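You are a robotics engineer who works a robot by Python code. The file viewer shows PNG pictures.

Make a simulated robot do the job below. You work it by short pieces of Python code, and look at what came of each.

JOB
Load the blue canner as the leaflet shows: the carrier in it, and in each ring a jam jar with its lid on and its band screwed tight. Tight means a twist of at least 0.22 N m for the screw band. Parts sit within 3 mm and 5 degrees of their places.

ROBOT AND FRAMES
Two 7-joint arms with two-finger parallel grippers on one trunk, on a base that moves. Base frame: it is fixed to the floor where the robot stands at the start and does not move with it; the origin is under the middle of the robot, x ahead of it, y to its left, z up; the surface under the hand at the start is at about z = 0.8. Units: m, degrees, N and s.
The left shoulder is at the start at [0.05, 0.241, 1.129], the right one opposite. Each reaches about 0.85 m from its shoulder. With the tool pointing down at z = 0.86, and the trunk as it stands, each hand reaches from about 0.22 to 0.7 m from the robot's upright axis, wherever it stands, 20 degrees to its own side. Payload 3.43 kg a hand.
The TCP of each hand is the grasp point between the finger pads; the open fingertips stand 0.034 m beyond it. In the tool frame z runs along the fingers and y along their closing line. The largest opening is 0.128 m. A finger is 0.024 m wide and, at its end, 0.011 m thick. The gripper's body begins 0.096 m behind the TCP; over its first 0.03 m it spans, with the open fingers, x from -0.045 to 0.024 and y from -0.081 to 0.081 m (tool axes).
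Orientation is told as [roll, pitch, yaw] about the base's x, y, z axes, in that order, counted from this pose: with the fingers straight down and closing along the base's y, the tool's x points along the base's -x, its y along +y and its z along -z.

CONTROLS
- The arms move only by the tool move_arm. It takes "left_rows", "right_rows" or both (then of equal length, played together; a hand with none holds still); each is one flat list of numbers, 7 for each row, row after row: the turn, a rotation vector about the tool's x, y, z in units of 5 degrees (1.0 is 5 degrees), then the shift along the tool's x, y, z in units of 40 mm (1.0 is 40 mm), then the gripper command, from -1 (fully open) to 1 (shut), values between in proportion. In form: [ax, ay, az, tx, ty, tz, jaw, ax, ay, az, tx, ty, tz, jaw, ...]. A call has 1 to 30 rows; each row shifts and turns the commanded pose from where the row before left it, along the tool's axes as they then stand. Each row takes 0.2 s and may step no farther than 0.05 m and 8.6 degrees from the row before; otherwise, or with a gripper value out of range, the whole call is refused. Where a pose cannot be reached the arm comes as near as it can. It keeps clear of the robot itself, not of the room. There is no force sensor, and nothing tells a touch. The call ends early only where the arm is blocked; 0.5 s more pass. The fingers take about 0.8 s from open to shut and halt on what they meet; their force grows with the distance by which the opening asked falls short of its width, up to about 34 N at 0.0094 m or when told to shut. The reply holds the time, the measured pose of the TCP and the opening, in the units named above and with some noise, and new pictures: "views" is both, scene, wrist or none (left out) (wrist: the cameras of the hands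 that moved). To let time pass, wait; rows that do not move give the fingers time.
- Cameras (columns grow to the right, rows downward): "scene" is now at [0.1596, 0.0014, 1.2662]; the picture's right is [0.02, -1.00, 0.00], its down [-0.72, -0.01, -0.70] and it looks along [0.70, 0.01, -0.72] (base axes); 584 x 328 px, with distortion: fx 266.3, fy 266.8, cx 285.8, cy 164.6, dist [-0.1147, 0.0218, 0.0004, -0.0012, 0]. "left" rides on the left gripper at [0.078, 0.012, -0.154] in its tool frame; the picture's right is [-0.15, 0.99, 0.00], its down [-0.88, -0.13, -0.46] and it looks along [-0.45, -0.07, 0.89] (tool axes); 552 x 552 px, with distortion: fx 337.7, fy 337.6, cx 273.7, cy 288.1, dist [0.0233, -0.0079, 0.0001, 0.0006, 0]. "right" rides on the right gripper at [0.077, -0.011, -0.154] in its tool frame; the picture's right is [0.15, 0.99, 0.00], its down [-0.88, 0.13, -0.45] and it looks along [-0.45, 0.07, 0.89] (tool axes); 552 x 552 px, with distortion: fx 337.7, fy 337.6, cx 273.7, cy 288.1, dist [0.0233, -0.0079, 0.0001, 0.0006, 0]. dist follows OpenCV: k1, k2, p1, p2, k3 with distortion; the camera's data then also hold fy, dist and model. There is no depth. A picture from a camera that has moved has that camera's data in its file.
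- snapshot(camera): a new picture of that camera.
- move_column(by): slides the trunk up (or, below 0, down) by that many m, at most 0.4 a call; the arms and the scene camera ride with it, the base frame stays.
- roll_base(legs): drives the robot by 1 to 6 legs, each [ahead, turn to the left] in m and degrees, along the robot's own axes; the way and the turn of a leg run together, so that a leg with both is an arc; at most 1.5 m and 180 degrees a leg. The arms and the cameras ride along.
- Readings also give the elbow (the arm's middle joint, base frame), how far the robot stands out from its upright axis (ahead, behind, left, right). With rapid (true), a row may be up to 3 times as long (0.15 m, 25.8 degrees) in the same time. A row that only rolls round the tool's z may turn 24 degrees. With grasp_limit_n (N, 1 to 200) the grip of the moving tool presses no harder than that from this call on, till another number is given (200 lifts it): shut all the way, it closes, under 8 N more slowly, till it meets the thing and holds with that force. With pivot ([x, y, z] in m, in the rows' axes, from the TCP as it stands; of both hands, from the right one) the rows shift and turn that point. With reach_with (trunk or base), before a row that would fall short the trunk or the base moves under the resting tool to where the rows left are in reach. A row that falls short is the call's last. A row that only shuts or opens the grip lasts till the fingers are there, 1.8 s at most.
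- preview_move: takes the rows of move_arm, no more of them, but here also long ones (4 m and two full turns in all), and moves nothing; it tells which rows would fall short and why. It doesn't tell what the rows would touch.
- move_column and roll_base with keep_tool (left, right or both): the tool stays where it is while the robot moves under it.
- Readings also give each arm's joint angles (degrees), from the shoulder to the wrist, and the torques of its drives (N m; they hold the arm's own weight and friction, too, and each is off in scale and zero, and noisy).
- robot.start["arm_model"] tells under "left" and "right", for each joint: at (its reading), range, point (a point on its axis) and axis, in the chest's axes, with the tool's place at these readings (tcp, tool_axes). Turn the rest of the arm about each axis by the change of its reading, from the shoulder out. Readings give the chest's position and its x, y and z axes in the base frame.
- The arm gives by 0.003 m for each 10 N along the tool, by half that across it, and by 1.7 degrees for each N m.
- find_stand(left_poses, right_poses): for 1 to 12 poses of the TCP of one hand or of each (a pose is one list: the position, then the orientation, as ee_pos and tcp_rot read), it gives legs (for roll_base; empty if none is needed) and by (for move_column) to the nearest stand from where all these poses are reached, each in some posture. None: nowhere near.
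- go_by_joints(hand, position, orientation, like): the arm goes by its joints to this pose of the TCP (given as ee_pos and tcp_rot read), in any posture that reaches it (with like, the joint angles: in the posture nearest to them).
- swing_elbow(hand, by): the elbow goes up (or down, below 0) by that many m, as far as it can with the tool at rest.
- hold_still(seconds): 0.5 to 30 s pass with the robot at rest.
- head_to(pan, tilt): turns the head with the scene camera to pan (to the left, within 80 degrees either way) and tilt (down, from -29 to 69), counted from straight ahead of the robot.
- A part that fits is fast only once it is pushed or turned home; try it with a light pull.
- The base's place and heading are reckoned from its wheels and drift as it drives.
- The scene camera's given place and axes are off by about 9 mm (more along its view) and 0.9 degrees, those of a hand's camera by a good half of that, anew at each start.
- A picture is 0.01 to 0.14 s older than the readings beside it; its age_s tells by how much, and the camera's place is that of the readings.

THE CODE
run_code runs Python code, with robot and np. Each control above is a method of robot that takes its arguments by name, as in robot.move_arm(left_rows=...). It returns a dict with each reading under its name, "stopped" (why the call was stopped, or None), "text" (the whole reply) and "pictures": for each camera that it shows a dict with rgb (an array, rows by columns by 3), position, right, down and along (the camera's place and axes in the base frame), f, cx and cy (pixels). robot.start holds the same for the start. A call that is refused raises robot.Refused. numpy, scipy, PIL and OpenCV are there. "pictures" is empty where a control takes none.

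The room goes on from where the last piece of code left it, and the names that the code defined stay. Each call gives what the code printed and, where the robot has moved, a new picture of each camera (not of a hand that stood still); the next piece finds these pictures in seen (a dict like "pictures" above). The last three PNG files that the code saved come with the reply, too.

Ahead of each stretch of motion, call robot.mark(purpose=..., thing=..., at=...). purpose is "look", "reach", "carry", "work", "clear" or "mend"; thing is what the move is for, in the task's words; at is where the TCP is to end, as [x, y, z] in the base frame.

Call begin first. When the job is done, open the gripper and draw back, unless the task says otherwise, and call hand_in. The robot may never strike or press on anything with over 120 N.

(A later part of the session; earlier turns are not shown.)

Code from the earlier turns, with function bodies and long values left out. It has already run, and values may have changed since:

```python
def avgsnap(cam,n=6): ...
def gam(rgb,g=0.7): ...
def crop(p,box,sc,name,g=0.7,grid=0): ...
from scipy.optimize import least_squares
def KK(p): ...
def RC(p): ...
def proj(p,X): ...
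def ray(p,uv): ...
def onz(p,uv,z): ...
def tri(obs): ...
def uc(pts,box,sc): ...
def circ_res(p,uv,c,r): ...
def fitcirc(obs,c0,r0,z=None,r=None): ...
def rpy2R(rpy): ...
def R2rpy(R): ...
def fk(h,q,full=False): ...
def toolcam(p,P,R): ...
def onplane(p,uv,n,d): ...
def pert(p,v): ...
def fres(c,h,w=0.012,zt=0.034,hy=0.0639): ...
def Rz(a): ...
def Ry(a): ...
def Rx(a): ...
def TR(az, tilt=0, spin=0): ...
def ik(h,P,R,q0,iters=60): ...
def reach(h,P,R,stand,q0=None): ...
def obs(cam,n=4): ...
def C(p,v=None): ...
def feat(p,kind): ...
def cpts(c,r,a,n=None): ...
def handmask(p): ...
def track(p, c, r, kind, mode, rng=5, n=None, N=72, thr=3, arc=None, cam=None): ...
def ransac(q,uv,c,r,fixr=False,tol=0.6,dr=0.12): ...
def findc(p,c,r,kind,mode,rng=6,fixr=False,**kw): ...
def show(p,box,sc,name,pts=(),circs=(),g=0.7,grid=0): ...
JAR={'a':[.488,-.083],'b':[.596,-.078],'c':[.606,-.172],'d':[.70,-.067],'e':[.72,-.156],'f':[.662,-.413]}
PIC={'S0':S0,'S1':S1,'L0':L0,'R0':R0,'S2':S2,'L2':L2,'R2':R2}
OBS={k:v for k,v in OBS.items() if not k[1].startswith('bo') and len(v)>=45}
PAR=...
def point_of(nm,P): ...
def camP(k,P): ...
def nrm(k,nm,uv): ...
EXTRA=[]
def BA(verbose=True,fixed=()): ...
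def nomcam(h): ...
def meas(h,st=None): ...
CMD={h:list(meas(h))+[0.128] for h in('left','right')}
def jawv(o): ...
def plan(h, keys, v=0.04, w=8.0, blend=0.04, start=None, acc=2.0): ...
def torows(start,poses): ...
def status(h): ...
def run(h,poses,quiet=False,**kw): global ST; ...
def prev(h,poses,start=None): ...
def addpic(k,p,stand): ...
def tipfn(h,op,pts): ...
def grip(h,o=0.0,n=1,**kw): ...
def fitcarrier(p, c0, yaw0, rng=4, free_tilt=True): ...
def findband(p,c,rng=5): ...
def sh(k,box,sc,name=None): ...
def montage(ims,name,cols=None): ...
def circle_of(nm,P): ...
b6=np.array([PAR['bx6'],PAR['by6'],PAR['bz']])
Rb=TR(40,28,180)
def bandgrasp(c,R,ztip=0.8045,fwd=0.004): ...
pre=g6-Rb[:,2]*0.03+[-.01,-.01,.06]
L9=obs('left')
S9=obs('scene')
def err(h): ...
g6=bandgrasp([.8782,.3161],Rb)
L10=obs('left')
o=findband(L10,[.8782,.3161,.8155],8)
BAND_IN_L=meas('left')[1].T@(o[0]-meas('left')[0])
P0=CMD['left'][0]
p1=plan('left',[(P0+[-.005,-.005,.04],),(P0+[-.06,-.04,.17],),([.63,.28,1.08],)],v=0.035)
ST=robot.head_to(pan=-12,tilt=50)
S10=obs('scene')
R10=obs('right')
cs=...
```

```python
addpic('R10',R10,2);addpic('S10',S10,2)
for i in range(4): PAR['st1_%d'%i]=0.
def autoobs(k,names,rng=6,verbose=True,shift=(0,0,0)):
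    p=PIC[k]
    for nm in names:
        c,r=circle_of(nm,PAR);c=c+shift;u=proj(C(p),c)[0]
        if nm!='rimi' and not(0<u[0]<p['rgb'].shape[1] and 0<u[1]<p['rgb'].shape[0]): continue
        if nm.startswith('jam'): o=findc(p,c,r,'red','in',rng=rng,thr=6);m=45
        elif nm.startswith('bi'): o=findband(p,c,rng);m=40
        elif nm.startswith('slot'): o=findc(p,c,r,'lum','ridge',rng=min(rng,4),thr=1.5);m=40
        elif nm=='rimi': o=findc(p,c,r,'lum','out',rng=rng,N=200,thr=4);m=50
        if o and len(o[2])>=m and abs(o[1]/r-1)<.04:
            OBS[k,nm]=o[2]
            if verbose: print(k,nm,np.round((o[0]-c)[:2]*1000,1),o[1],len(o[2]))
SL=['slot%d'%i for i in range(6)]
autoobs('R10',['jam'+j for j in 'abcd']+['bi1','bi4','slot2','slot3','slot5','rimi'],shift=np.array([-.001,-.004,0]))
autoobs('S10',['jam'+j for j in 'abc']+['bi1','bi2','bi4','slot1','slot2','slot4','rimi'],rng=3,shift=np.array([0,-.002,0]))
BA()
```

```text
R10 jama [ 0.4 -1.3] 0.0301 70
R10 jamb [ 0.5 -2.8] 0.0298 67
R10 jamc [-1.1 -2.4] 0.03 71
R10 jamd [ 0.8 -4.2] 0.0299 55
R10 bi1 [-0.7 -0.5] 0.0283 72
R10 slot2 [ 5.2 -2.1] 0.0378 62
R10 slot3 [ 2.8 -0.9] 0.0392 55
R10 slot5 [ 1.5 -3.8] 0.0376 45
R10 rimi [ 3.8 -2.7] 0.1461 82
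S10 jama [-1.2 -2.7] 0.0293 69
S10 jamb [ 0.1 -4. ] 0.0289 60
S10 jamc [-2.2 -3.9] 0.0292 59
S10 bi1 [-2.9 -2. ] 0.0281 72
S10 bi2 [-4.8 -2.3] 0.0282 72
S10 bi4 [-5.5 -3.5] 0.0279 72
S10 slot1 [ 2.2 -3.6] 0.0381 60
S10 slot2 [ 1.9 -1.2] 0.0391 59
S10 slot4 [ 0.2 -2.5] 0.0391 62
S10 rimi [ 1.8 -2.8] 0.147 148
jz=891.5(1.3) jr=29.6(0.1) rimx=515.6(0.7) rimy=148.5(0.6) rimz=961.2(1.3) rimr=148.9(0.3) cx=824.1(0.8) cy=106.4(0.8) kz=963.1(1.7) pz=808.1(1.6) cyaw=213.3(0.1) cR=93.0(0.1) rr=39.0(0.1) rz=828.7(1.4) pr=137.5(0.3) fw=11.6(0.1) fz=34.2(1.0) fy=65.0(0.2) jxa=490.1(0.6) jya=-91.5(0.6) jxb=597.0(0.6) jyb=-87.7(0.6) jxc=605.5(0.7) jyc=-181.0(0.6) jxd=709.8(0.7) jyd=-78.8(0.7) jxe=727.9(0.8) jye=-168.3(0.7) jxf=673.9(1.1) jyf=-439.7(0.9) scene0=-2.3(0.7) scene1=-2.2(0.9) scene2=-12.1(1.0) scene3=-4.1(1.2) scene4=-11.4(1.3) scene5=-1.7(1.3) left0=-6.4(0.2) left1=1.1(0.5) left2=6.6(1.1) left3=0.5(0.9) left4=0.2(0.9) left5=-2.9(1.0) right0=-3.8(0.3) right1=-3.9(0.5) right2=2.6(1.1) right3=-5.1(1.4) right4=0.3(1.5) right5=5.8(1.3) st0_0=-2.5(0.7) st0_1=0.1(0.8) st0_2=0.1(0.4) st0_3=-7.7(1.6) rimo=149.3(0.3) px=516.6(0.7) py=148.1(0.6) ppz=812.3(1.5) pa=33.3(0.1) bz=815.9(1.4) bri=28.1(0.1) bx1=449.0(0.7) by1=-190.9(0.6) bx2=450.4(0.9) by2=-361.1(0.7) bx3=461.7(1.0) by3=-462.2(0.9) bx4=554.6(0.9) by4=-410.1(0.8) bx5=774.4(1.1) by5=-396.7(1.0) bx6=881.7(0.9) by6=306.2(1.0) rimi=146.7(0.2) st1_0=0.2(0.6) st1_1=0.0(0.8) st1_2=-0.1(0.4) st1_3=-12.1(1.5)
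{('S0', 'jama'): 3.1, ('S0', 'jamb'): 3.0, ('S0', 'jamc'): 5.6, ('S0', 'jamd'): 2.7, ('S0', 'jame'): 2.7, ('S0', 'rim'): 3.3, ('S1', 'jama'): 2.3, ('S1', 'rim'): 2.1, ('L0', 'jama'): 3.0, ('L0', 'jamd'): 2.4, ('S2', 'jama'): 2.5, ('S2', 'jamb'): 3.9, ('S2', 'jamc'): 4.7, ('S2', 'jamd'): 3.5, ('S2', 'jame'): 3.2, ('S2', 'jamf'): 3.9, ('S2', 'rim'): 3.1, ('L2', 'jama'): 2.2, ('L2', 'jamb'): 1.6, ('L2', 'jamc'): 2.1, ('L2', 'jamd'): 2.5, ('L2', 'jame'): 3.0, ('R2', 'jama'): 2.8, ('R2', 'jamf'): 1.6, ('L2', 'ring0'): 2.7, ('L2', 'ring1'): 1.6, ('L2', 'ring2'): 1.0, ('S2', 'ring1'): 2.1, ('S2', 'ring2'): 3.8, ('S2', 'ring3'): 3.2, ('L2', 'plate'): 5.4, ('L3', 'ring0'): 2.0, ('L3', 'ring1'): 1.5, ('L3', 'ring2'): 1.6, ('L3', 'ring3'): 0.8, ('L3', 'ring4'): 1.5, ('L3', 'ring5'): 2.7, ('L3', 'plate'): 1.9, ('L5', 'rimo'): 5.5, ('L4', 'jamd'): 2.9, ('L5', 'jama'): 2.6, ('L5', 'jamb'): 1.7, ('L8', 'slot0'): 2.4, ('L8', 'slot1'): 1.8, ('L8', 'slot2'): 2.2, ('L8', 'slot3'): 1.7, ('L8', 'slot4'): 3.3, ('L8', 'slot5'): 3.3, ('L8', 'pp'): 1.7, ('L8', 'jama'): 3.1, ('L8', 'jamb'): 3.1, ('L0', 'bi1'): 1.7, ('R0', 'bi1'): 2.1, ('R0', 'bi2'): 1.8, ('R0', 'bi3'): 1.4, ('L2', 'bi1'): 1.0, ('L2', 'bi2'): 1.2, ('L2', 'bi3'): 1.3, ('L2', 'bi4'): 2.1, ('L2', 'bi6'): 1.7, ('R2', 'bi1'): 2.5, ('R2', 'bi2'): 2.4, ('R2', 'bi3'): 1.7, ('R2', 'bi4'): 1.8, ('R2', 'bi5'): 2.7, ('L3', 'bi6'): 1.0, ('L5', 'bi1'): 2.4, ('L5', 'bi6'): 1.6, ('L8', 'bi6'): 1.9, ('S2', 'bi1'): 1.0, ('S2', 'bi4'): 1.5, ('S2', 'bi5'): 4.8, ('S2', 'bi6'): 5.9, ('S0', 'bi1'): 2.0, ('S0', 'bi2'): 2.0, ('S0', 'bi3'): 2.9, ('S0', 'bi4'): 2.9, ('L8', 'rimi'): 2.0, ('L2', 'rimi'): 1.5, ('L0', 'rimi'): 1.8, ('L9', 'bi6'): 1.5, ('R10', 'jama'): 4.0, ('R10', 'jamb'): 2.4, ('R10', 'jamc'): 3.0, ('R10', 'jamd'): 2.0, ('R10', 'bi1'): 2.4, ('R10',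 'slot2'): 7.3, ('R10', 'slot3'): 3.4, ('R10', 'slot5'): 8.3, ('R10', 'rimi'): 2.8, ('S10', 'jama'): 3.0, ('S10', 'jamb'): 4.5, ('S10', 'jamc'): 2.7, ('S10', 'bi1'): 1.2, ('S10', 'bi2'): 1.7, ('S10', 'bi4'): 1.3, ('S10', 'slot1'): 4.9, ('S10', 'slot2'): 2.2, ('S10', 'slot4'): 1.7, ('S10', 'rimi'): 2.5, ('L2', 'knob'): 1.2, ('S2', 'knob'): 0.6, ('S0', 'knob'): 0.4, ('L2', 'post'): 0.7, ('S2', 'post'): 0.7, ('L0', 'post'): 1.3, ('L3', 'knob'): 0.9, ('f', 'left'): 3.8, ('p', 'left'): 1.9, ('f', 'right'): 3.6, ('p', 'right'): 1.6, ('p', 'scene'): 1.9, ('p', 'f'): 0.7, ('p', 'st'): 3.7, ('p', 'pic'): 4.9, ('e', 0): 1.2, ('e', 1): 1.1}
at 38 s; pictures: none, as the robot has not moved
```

```python
for k in (('R10','slot2'),('R10','slot5'),('S10','slot1')): OBS.pop(k)
def jar(j): return np.array([PAR['jx'+j],PAR['jy'+j],PAR['jz']])
def slot(i): return circle_of('slot%d'%i,PAR)[0]
def at(c,z): return np.array([c[0],c[1],z])
ZG=0.885
p1=plan('right',[(at(jar('a'),1.0),TR(-60),.09),(at(jar('a'),.955),TR(-70),.088)])
prev('right',p1+plan('right',[(at(jar('a'),ZG),),(at(jar('a'),1.07),),(at(slot(1),1.07),TR(-87)),(at(slot(1),.89),)],start=p1[-1]))
robot.mark(purpose='reach',thing='jam jar 1',at=at(jar('a'),ZG).tolist())
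run('right',p1,grasp_limit_n=200)
R11=obs('right');addpic('R11',R11,2)
autoobs('R11',['jam'+j for j in 'abcde']+['bi1','bi2','bi4'])
sh('R11',(0,0,552,440),2.8,'a.png')
crop(R11,(180,215,380,310),7,'b.png',grid=10)
```

```text
36 rows: every row is in reach
right t=41.3 pos [ 0.4906 -0.0922  0.9553] rot [-0.2, -0.2, -70.3] open 0.0880 | err mm [ 0.5 -0.7  0.3] deg [-0.3  0.1 -0.3] | q [92, 62, -92, 137, -89, 90, -14] tq [7.32, -1.52, 4.78, 0.55, 0.04, 0.13, -0.09]
R11 jama [-0.2  0.5] 0.0301 69
at 41 s; pictures: scene, right, a.png, b.png
```

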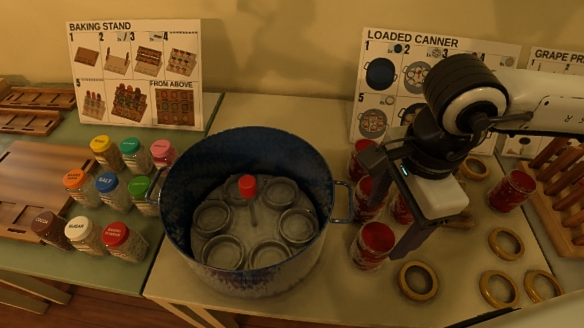

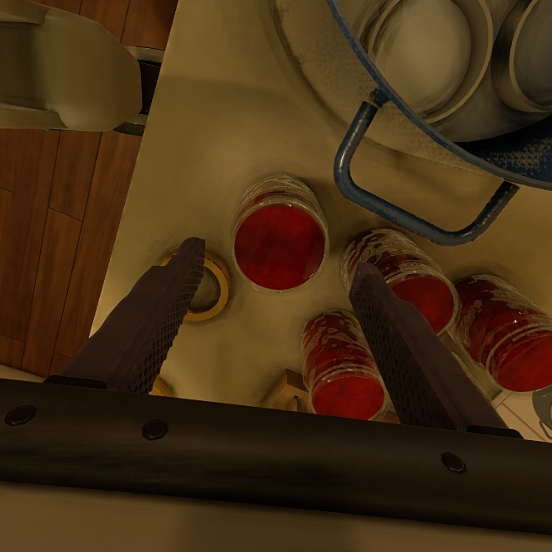

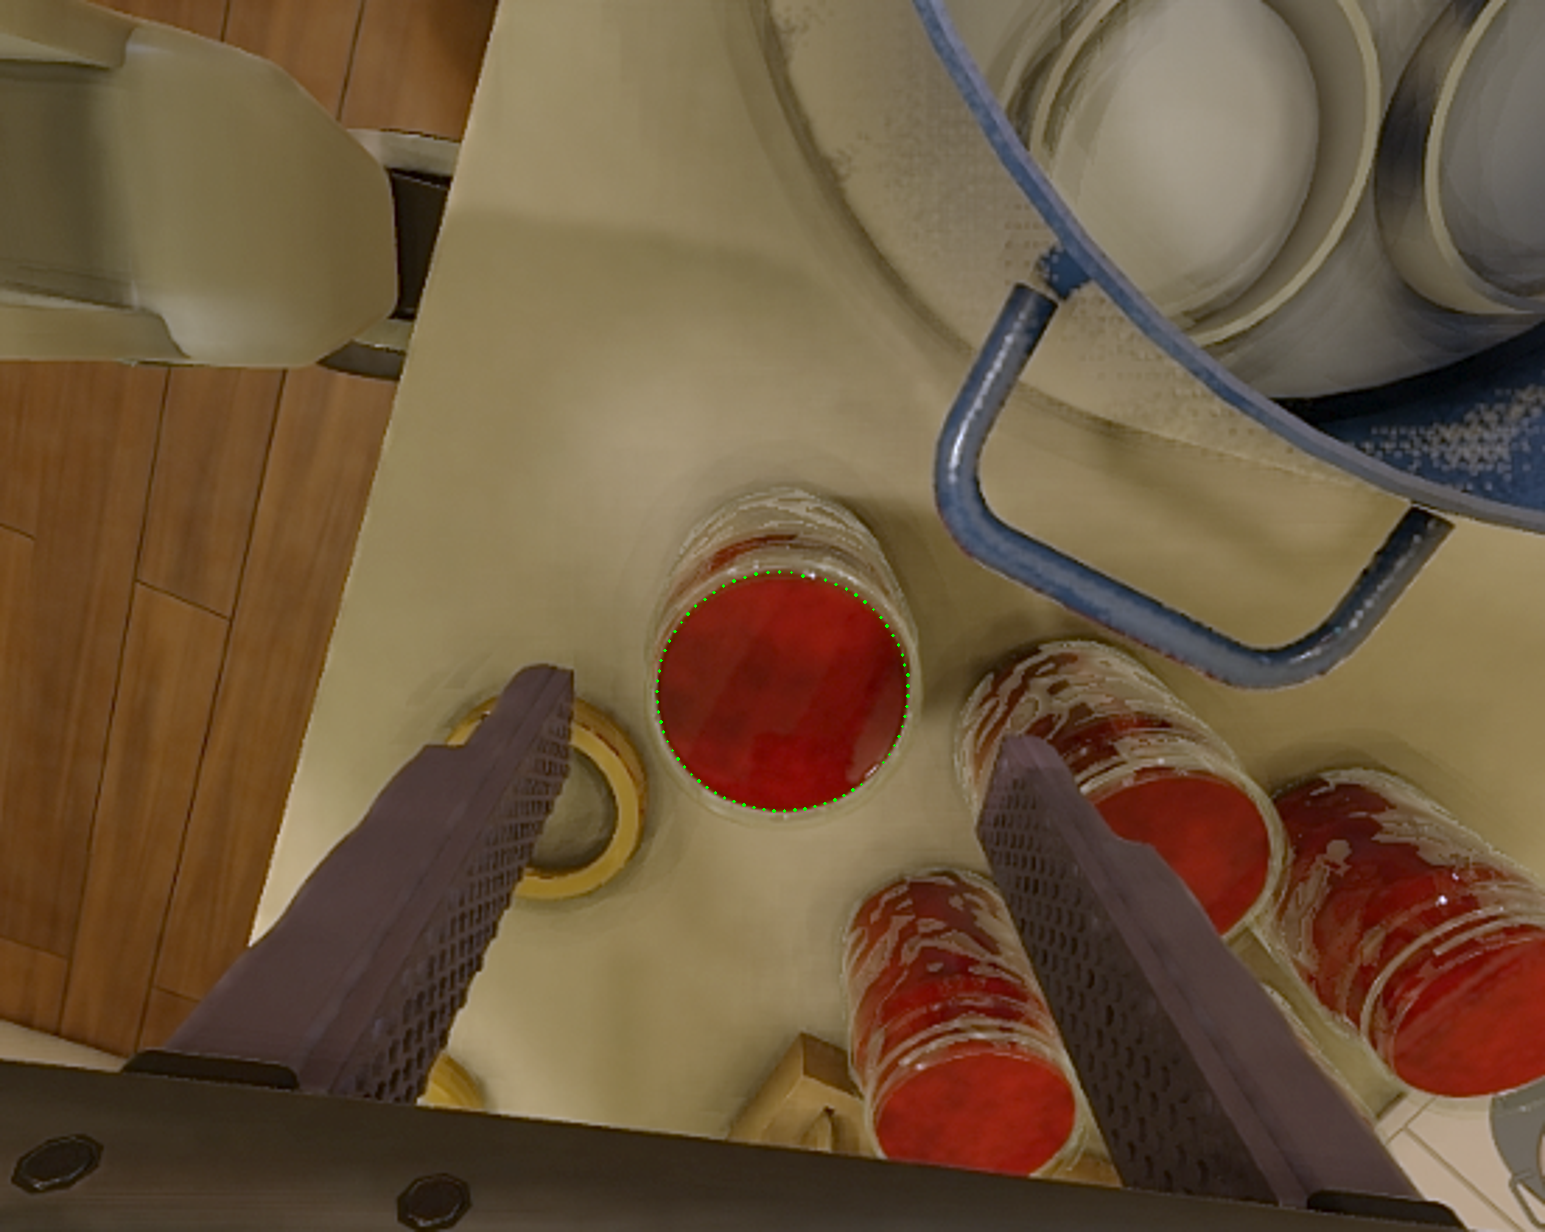

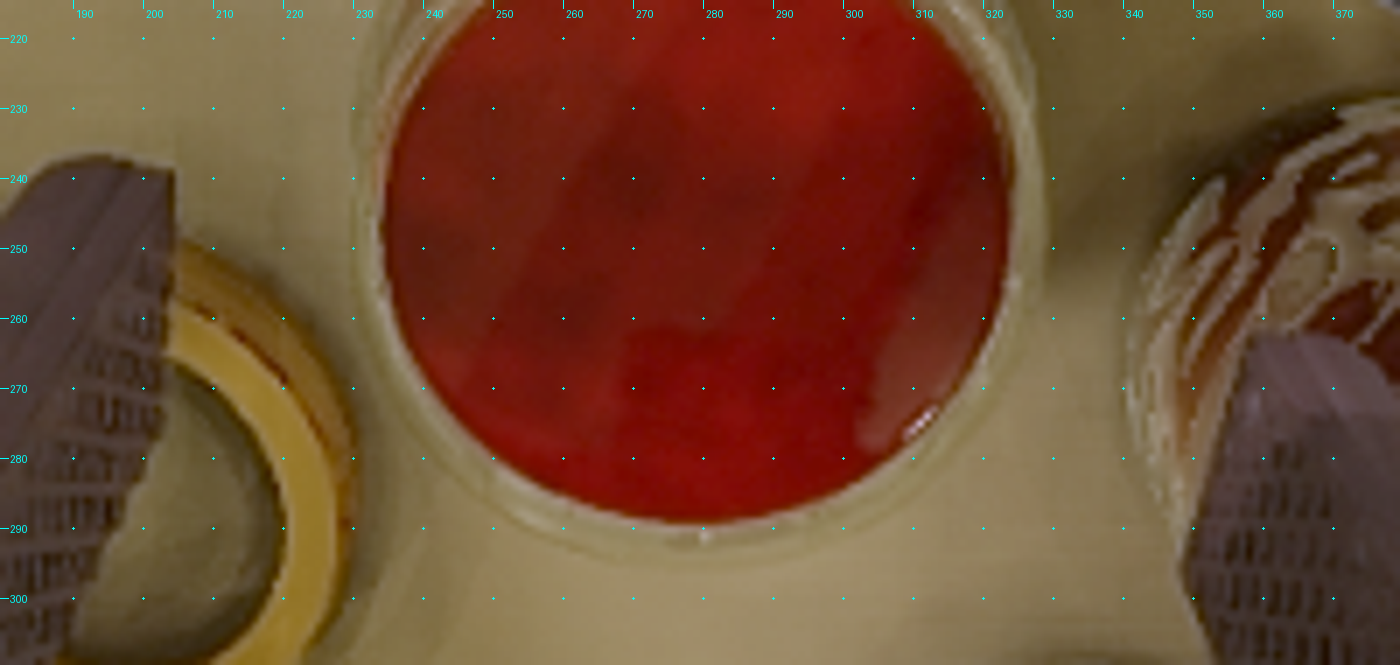

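```python
EXTRA.append(tipfn('right',.0880,{(1,-1):uc([(175,172)],(180,215),7)[0],(1,1):uc([(1252,337)],(180,215),7)[0],(-1,1):uc([(1186,575)],(180,215),7)[0]}))
def findjam(p,c,rng=8):
    # jam surface with its known radius: gives its centre in 3D
    o=findc(p,c,.0297,'red','in',rng=rng,thr=6);q=C(p)
    cc,rr,e=fitcirc([(q,o[2])],o[0],.0297,r=JR[0]);return cc,o,e
JR=[.0300]
run('right',plan('right',[(at(jar('a'),ZG)-err('right')*[.7,.7,0],)],v=0.03))
grip('right',0.0)
R12=obs('right',2);P,R=meas('right');cc,o,e=findjam(R12,jar('a'));print('jam',o[:2],len(o[2]),'free z',cc,e,'in tool',R.T@(cc-P),R.T@(o[0]-P))
ZC=1.07
robot.mark(purpose='carry',thing='jam jar 1',at=at(slot(1),.892).tolist())
run('right',plan('right',[(at(jar('a'),ZC),),(at(slot(1),ZC),TR(-87)),(at(slot(1),.93),)],v=0.04,blend=.02))
R13=obs('right');S13=obs('scene')
P,R=meas('right');cc,o,e=findjam(R13,P+[0,0,.007]);print('jam',o[:2],len(o[2]),'free z',cc,e,'in tool',R.T@(cc-P),R.T@(o[0]-P))
show(R13,(60,30,500,400),3.3,'a.png',[o[2]],[circle_of(n,PAR) for n in SL+['pp']],g=.55)
show(S13,(140,60,360,300),5,'b.png',[],[circle_of(n,PAR) for n in SL],g=.55)
```

```text
right t=42.7 pos [ 0.4906 -0.0915  0.884 ] rot [-0.2, -0.2, -70.1] open 0.0880 | err mm [ 0.8 -0.5 -1. ] deg [-0.3  0.1 -0.1] | q [86, 61, -100, 135, -101, 82, -13] tq [7.52, -0.67, 4.72, 1.72, 0.01, 0.01, -0.03]
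right t=44.0 pos [ 0.4923 -0.091   0.8854] rot [-0.1, -0.3, -70.1] open 0.0710 | err mm [2.5 0.  0.4] deg [-0.3 -0.  -0.1] | q [86, 61, -100, 135, -101, 82, -13] tq [7.4, -0.86, 4.8, 1.45, 0.15, 0.07, -0.12]
jam (array([ 0.4897, -0.0895,  0.8915]), 0.0301) 47 free z [ 0.4896 -0.0894  0.8918] 0.2 in tool [ 0.0024 -0.002  -0.0064] [ 0.0023 -0.002  -0.0061]
right t=48.2 pos [0.5131 0.24   0.9298] rot [0.2, -0.1, -86.9] open 0.0710 | err mm [ 1.8 -0.9 -0.2] deg [-0.1 -0.2  0.1] | q [93, -3, -99, 72, -85, 82, 4] tq [12.92, -0.67, 6.63, -0.35, 0.02, 0.0, -0.11]
jam (array([0.512 , 0.2425, 0.9368]), 0.0299) 45 free z [0.5121 0.2423 0.9363] 0.24 in tool [ 0.0023 -0.0009 -0.0065] [ 0.0026 -0.0009 -0.007 ]
at 48 s; pictures: scene, right, a.png, b.png
```

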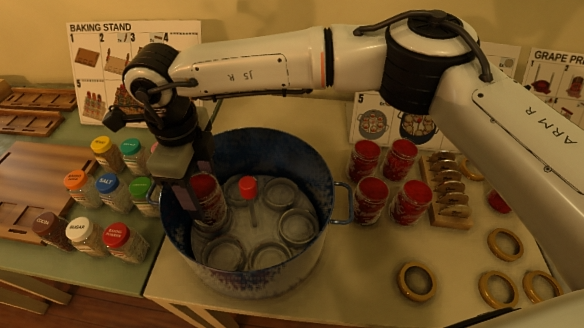

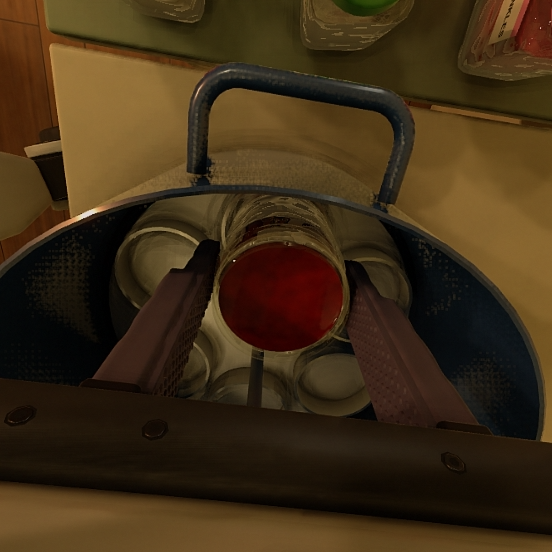

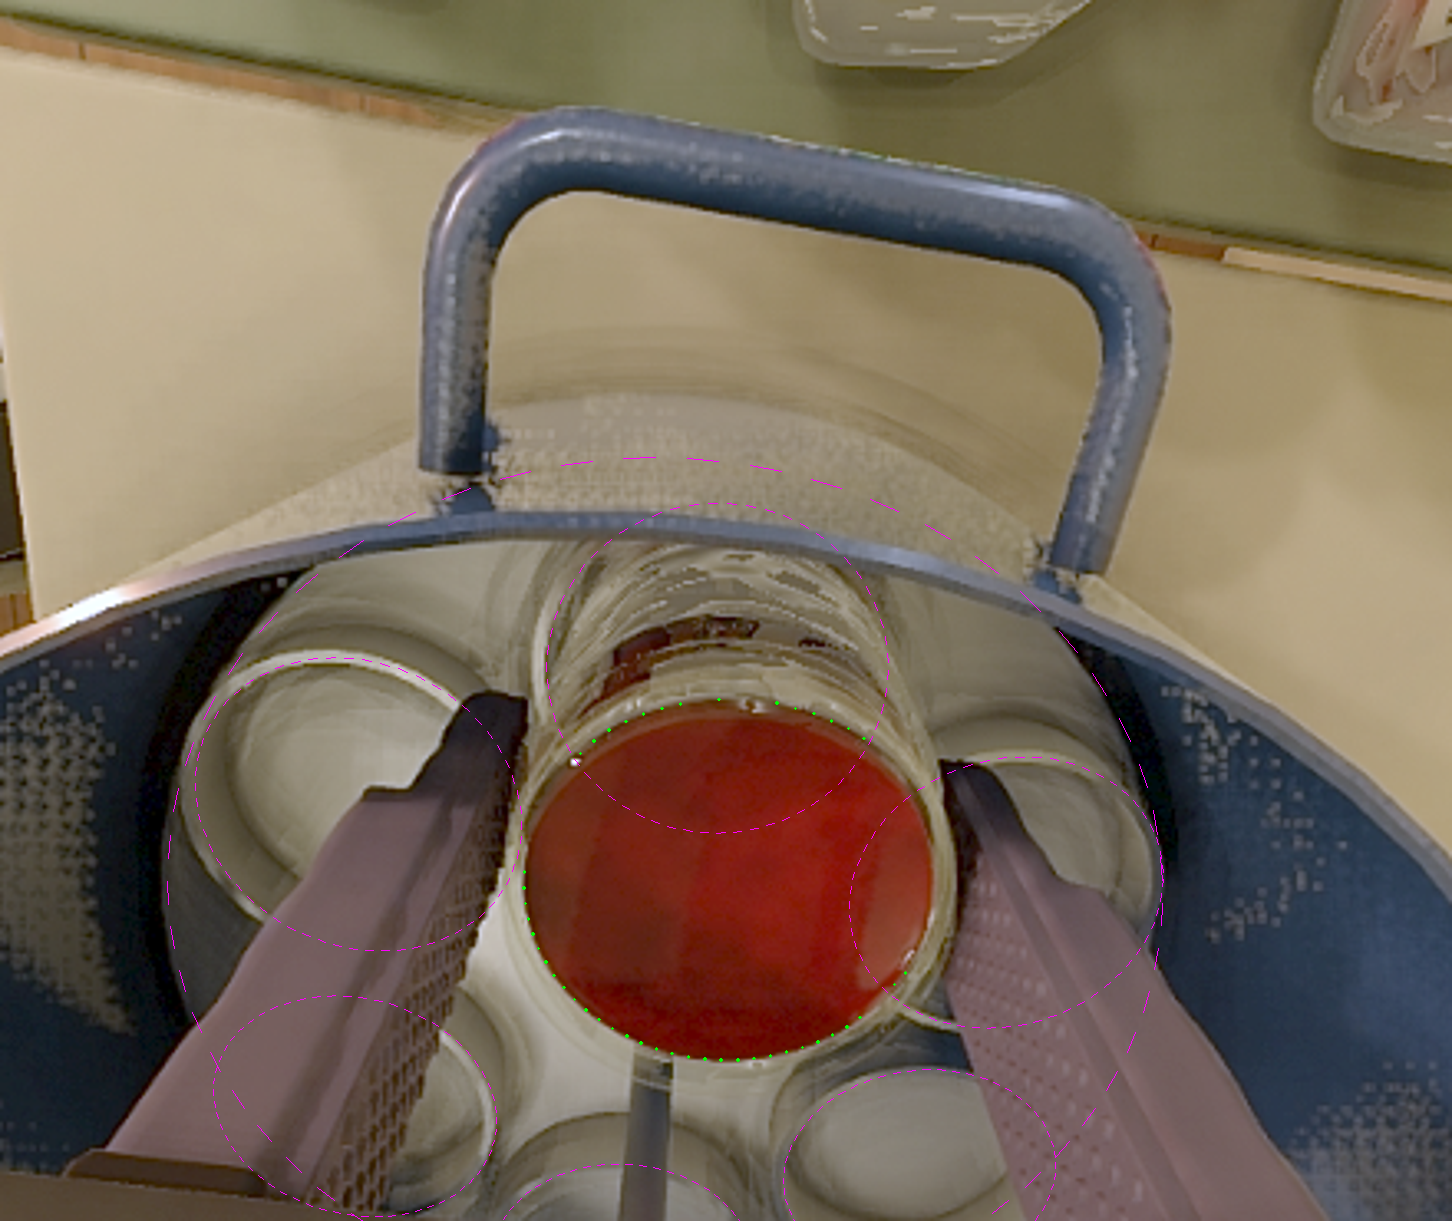

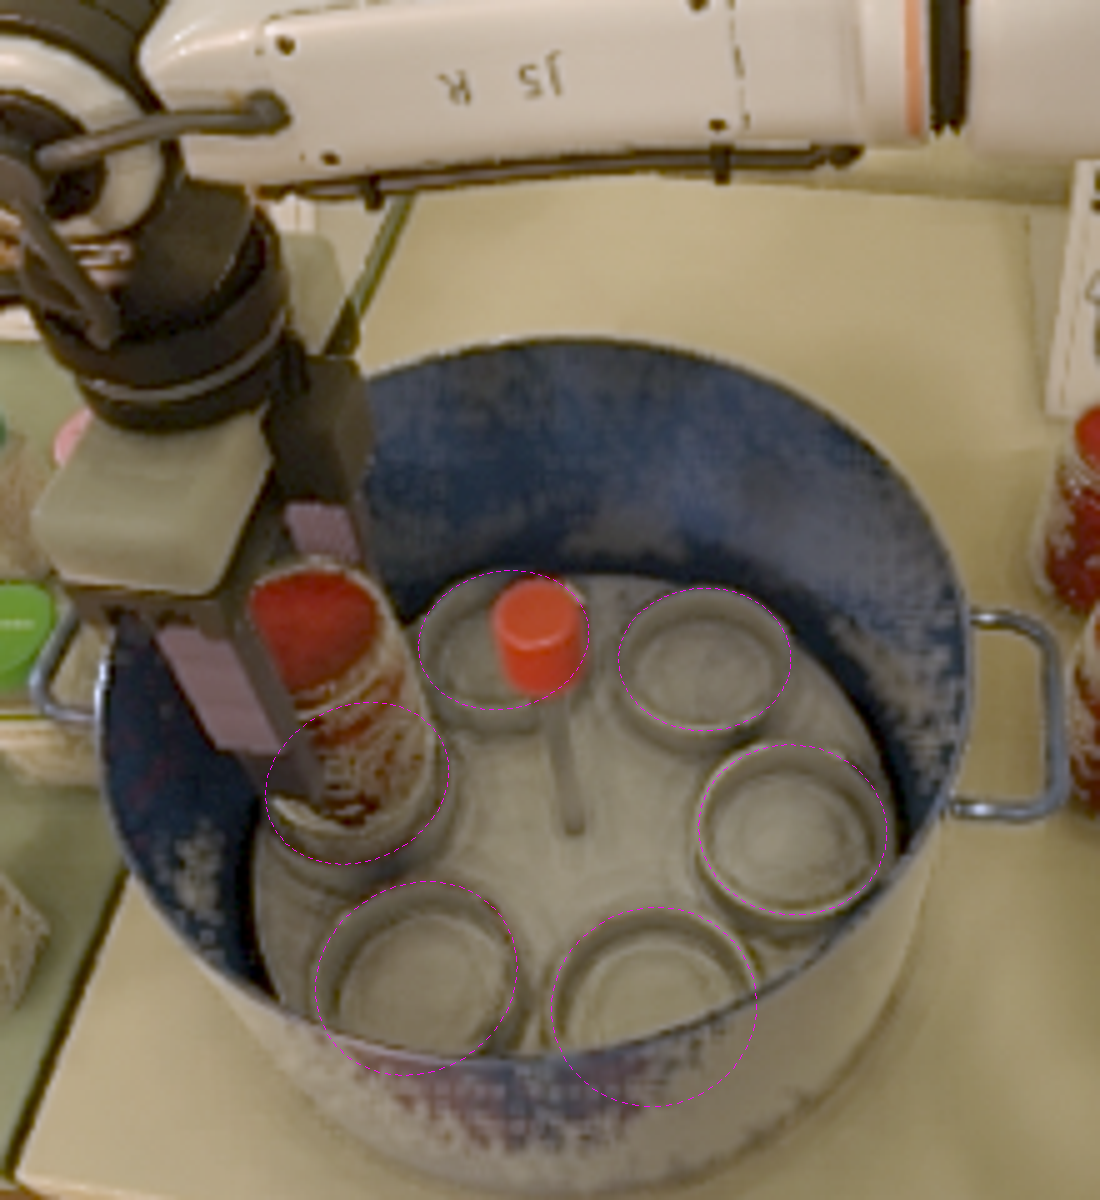

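```python
def jampos(p,c,rng=6,fixz=False):
    q=C(p);c=np.array(c,float)
    for g in(rng,2):
        d=c[:2]-q['position'][:2];a0=np.degrees(np.arctan2(d[1],d[0]))
        uv=track(p,c,JR[0],'red','in',g,thr=6,arc=(a0-115,a0+115),N=60)
        c,_,e=fitcirc([(q,uv)],c,JR[0],r=JR[0],z=c[2] if fixz else None)
    return c,uv,e
def occl(p,uv,z,cyls):
    # drop points whose ray meets a standing cylinder (x,y,r,z0,z1) or the canner's wall before it reaches height z
    if len(uv)==0: return uv
    q=C(p);X=onz(q,uv,z);keep=np.ones(len(uv),bool)
    def atz(h): return X+(q['position']-X)*((h-z)/(q['position'][2]-z))
    for x,y,r,z0,z1 in cyls:
        for h in np.linspace(max(z0,z),z1,8): keep&=np.linalg.norm(atz(h)[:,:2]-[x,y],axis=1)>r
    keep&=np.linalg.norm(atz(PAR['rimz'])[:,:2]-[PAR['rimx'],PAR['rimy']],axis=1)<.143
    return uv[keep]
FILLED=[]
def ringfit(p,extra=(),rng=4):
    q=C(p);v=np.array([PAR['px'],PAR['py'],PAR['pa']*1000]);zr=slot(0)[2]
    cyl=list(extra)+[(*slot(i)[:2],.039,.81,.91) for i in FILLED]+[(v[0],v[1],.018,.93,.97),(v[0],v[1],.007,.81,.94)]
    def cen(v,i): a=np.radians(v[2]+60*i);return np.array([v[0]+PAR['cR']*np.cos(a),v[1]+PAR['cR']*np.sin(a),zr])
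    for g in(rng,2):
        U=[occl(p,track(p,cen(v,i),PAR['rr'],'lum','ridge',g,thr=2.0,N=90),zr,cyl) for i in range(6)]
        Up=occl(p,track(p,[v[0],v[1],PAR['ppz']],PAR['pr'],'lum','in',g,thr=8,N=200),PAR['ppz'],cyl+[(*cen(v,i)[:2],.042,.81,zr) for i in range(6)])
        f=lambda x:np.concatenate([circ_res(q,uv,cen(x,i),PAR['rr']) for i,uv in enumerate(U) if len(uv)]+([circ_res(q,Up,np.array([x[0],x[1],PAR['ppz']]),PAR['pr'])] if len(Up) else [])+[[(x[2]-PAR['pa']*1000)*10]])
        o=least_squares(f,v,loss='cauchy',f_scale=.5,x_scale=[1e-3,1e-3,1]);v=o.x
    print('rings',v,'n',len(o.fun),'med',np.median(abs(o.fun)).round(2))
    return [cen(v,i) for i in range(6)],U+[Up]
cj,uvj,e=jampos(R13,P+[0,0,.0065]);print(cj,e,len(uvj),R.T@(cj-P))
cen,U=ringfit(R13,[(cj[0],cj[1],.039,cj[2]-.09,cj[2]+.005)])
print('ring-jar',(cen[1]-cj)*1000)
show(R13,(60,130,420,400),4,'a.png',U+[uvj],[(c,PAR['rr']) for c in cen]+[(cj-[0,0,.085],.036)],g=.55)
```

```text
[0.5122 0.2414 0.9352] 0.31 43 [ 0.0015 -0.0008 -0.0054]
rings [ 0.5149  0.1476 33.4885] n 152 med 0.39
ring-jar [  -2.9748   -0.9742 -102.3876]
at 48 s; pictures: a.png
```

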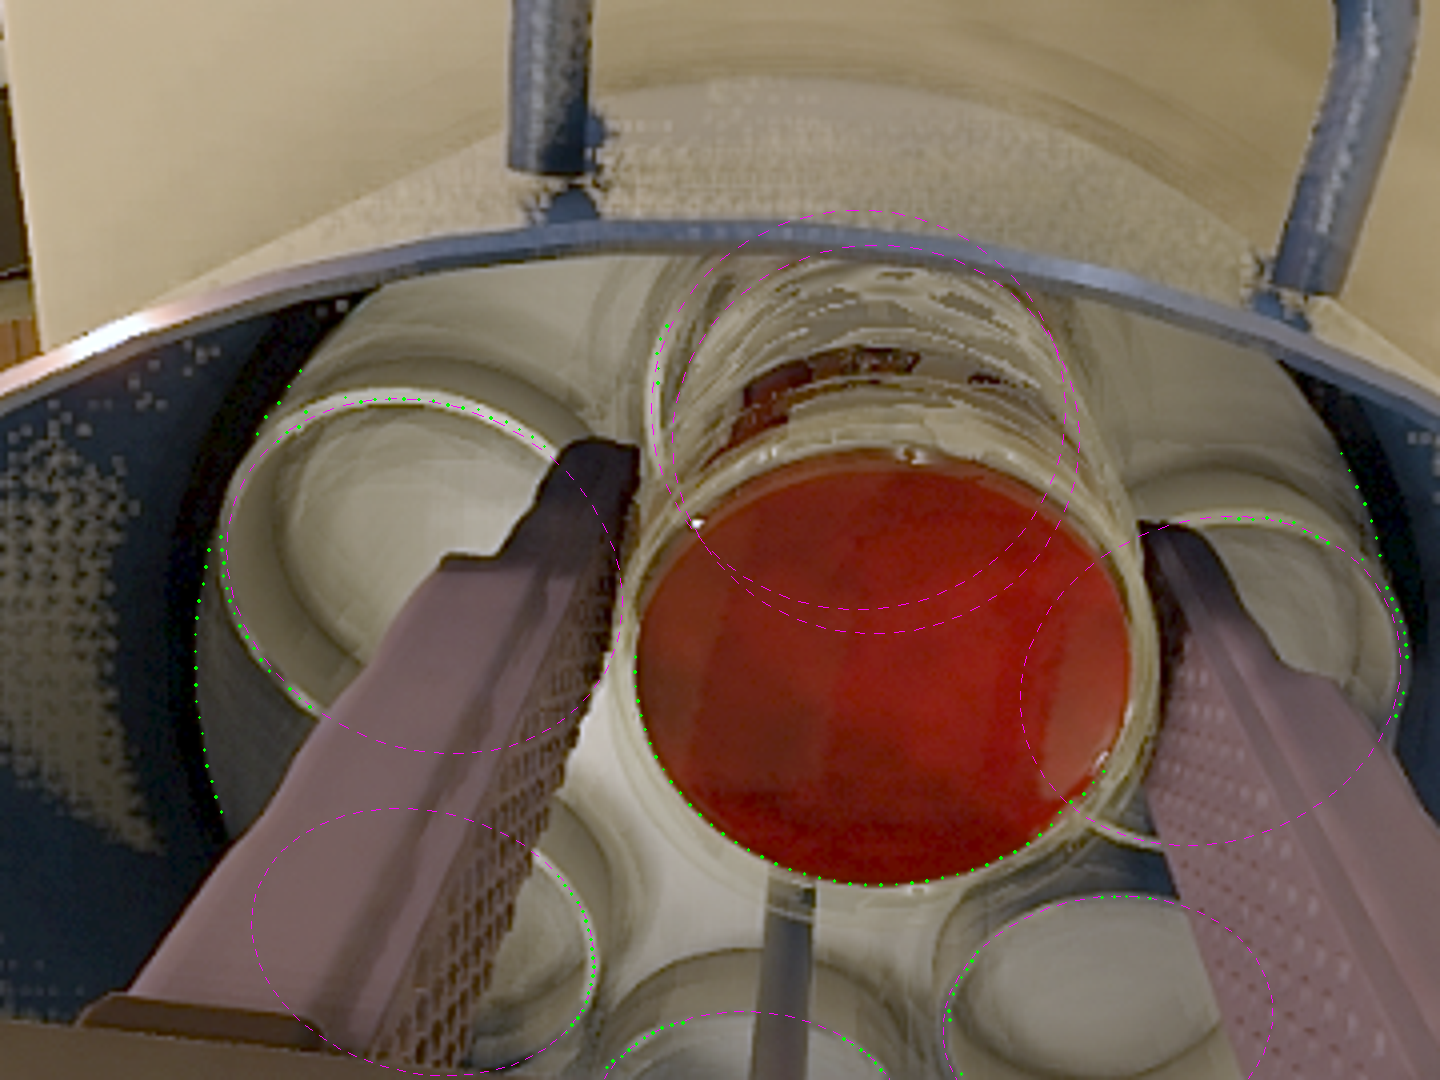

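```python
d=cen[1]-cj;P0=CMD['right'][0]+[d[0],d[1],0]
run('right',plan('right',[(at(P0,.921),),(at(P0,.894),)],v=0.01,blend=.004))
R14=obs('right',2);P,R=meas('right');cj,uvj,e=jampos(R14,P+[0,0,.0065]);print(cj,e,len(uvj),R.T@(cj-P))
cen,U=ringfit(R14,[(cj[0],cj[1],.039,cj[2]-.09,cj[2]+.005)]);print('ring-jar',(cen[1]-cj)*1000)
```

```text
right t=49.6 pos [0.5099 0.2391 0.8977] rot [0.0, -0.1, -86.8] open 0.0710 | err mm [ 1.6 -0.8  3.7] deg [-0.1 -0.   0.2] | q [90, -3, -101, 72, -87, 80, 4] tq [9.74, -1.79, 4.65, 0.44, -0.09, -0.15, -0.1]
[0.5093 0.2406 0.9038] 0.35 43 [ 0.0015 -0.0005 -0.0061]
rings [ 0.5149  0.1482 33.3506] n 87 med 0.55
ring-jar [  0.1575   0.42   -70.9961]
at 50 s; pictures: scene, right
```

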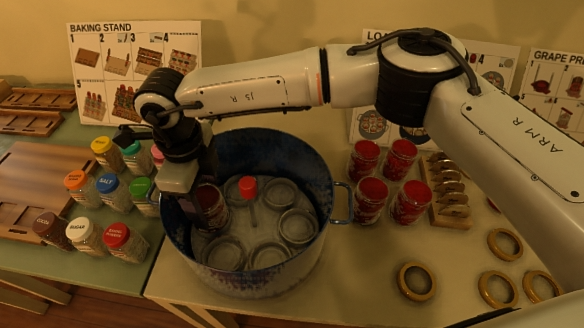

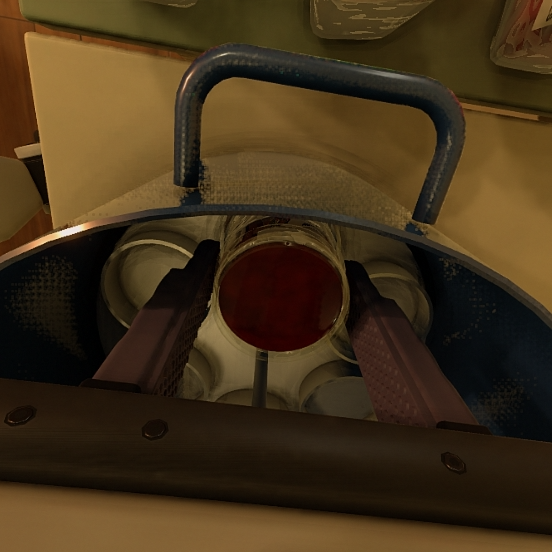

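```python
def yawof(R): return R2rpy(R)[2]
def leave(h,op,dz=.002):
    P=CMD[h][0].copy();P[2]+=dz;run(h,[[P,CMD[h][1],op]]*2,quiet=True)
PSI=[-87]
def turnkeys(a,b,ps0,ps1):
    n=max(1,int(np.ceil(abs(ps1-ps0)/100)));return [(a+(b-a)*(i+1)/n,TR(ps0+(ps1-ps0)*(i+1)/n)) for i in range(n)]
def fetch_jar(j,psi,i,psi2,n):
    P0=CMD['right'][0]
    robot.mark(purpose='clear',thing='jam jar %d'%(n-1),at=at(P0,1.02).tolist())
    leave('right',.084,.003)
    robot.mark(purpose='reach',thing='jam jar %d'%n,at=at(jar(j),ZG).tolist())
    run('right',plan('right',[(at(P0,1.025),None,.084)]+turnkeys(at(P0,1.025),at(jar(j),1.015),PSI[0],psi)+[(at(jar(j),.93),None,.088),(at(jar(j),ZG),)],v=.042,blend=.025))
    grip('right',0.0)
    assert .068<ST['right_opening']<.074
    robot.mark(purpose='carry',thing='jam jar %d'%n,at=at(slot(i),.897).tolist())
    t=at(slot(i),.93)+BIAS
    run('right',plan('right',[(at(jar(j),ZC),)]+turnkeys(at(jar(j),ZC),at(t,ZC),psi,psi2)+[(t,)],v=.04,blend=.02));PSI[0]=psi2
    return hovercheck(i)
def hovercheck(i):
    p=obs('right');P,R=meas('right');cj,uvj,e=jampos(p,P+[0,0,.0065]);print('jam',cj,e,len(uvj),R.T@(cj-P))
    cen,U=ringfit(p,[(cj[0],cj[1],.039,cj[2]-.09,cj[2]+.005)]);d=cen[i]-cj;print('ring-jar',d*1000)
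    show(p,(60,60,500,420),3.2,'a.png',U+[uvj],[(c,PAR['rr']) for c in cen]+[(cj-[0,0,.085],.036)],g=.55)
    return d
def set_jar(i,d):
    P0=CMD['right'][0]+[d[0],d[1],0]
    run('right',plan('right',[(at(P0,.921),),(at(P0,.8955),)],v=0.01,blend=.004))
    z=ST['right_ee_pos'][2];assert z<.901,z
    FILLED.append(i)
FILLED.append(1);BIAS=np.array([-.002,0,0])
d=fetch_jar('b',-80,4,-87,2)
```

```text
right t=54.4 pos [ 0.5983 -0.0892  0.8843] rot [0.2, -0.1, -80.2] open 0.0876 | err mm [ 1.3 -1.5 -0.7] deg [-0.1 -0.2 -0.2] | q [90, 58, -102, 114, -96, 78, -22] tq [8.77, -0.35, 5.68, 1.27, -0.05, -0.1, -0.07]
right t=55.6 pos [ 0.5981 -0.0891  0.884 ] rot [0.2, -0.1, -80.2] open 0.0708 | err mm [ 1.1 -1.4 -1. ] deg [-0.1 -0.2 -0.2] | q [89, 58, -102, 114, -96, 78, -22] tq [8.96, -1.13, 5.7, 0.97, 0.09, 0.08, -0.1]
right t=59.1 pos [0.5203 0.0553 0.9291] rot [0.1, 0.0, -87.0] open 0.0708 | err mm [ 0.3  0.1 -0.9] deg [ 0.  -0.1  0. ] | q [95, 32, -100, 112, -89, 82, 9] tq [11.53, -1.21, 7.06, 0.27, 0.1, 0.15, -0.11]
jam [0.5194 0.0564 0.9354] 0.52 45 [ 0.0012 -0.0008 -0.0063]
rings [ 0.5157  0.1481 33.3102] n 254 med 0.32
ring-jar [   1.6788   -1.1721 -102.5393]
at 59 s; pictures: scene, right, a.png
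```

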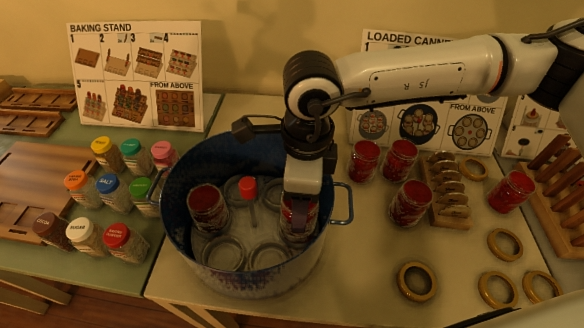

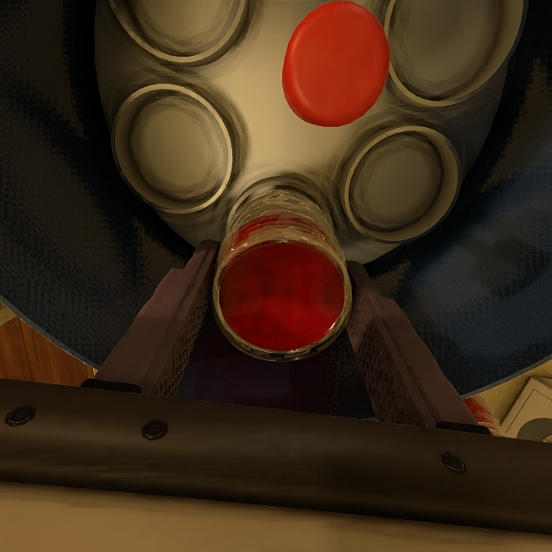

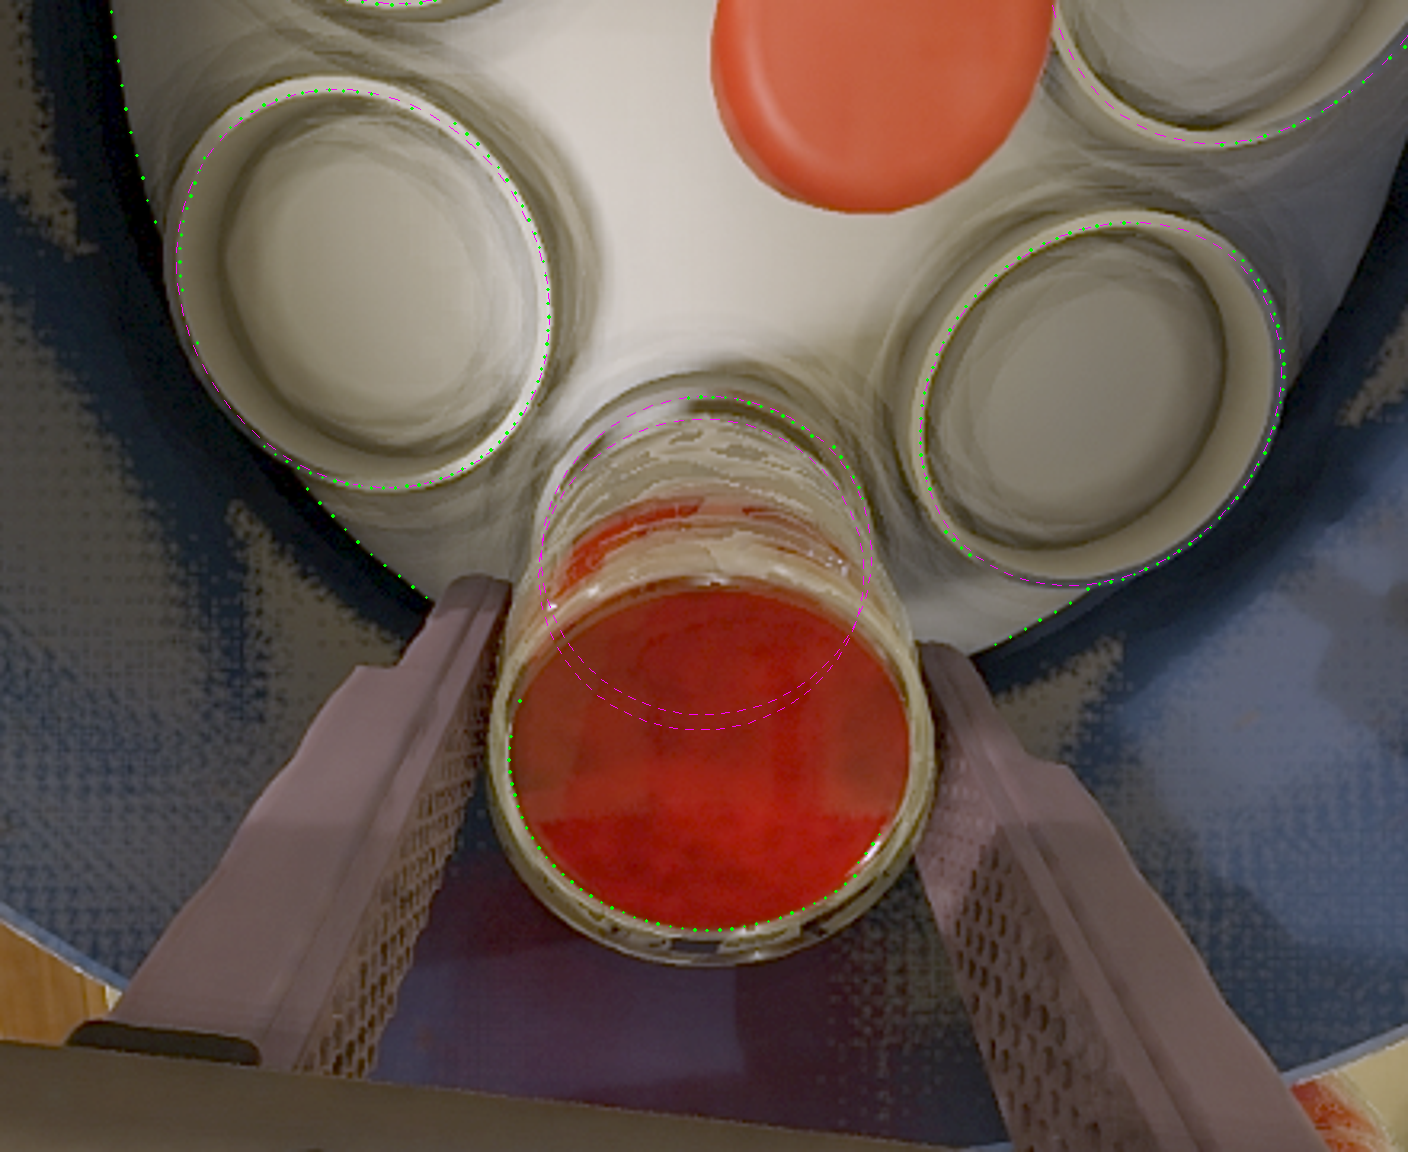

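```python
set_jar(4,d)
BIAS=np.array([-.001,0,0])
d=fetch_jar('c',-45,2,-27,3)
```

```text
right t=60.5 pos [0.5234 0.0537 0.8953] rot [0.2, 0.0, -87.0] open 0.0708 | err mm [ 1.7 -0.4 -0.2] deg [ 0.  -0.2  0. ] | q [94, 32, -104, 112, -91, 78, 9] tq [10.52, -1.4, 6.09, 0.41, -0.03, -0.01, -0.1]
right t=64.8 pos [ 0.6048 -0.1816  0.8852] rot [0.0, 0.1, -45.1] open 0.0880 | err mm [-0.7 -0.6  0.2] deg [ 0.1  0.1 -0.1] | q [90, 74, -103, 116, -96, 78, -70] tq [7.49, -0.8, 5.65, 1.3, 0.02, -0.03, -0.08]
right t=65.9 pos [ 0.6046 -0.1817  0.8861] rot [0.0, 0.1, -45.1] open 0.0713 | err mm [-0.9 -0.7  1.1] deg [ 0.1  0.1 -0.1] | q [90, 74, -103, 116, -96, 78, -70] tq [7.63, -1.42, 5.57, 0.76, 0.13, 0.23, -0.11]
right t=70.6 pos [0.4338 0.19   0.9291] rot [0.1, -0.1, -27.2] open 0.0713 | err mm [ 1.3  0.2 -0.9] deg [ 0.  -0.1 -0.2] | q [96, 3, -100, 97, -85, 79, -38] tq [10.99, -0.47, 7.07, -0.17, 0.09, 0.05, -0.11]
jam [0.4335 0.1893 0.936 ] 0.12 47 [-0.0001 -0.0007 -0.0069]
rings [ 0.5159  0.1471 33.9947] n 142 med 0.53
ring-jar [  -1.2069   -1.4922 -103.1483]
at 71 s; pictures: scene, right, a.png
```

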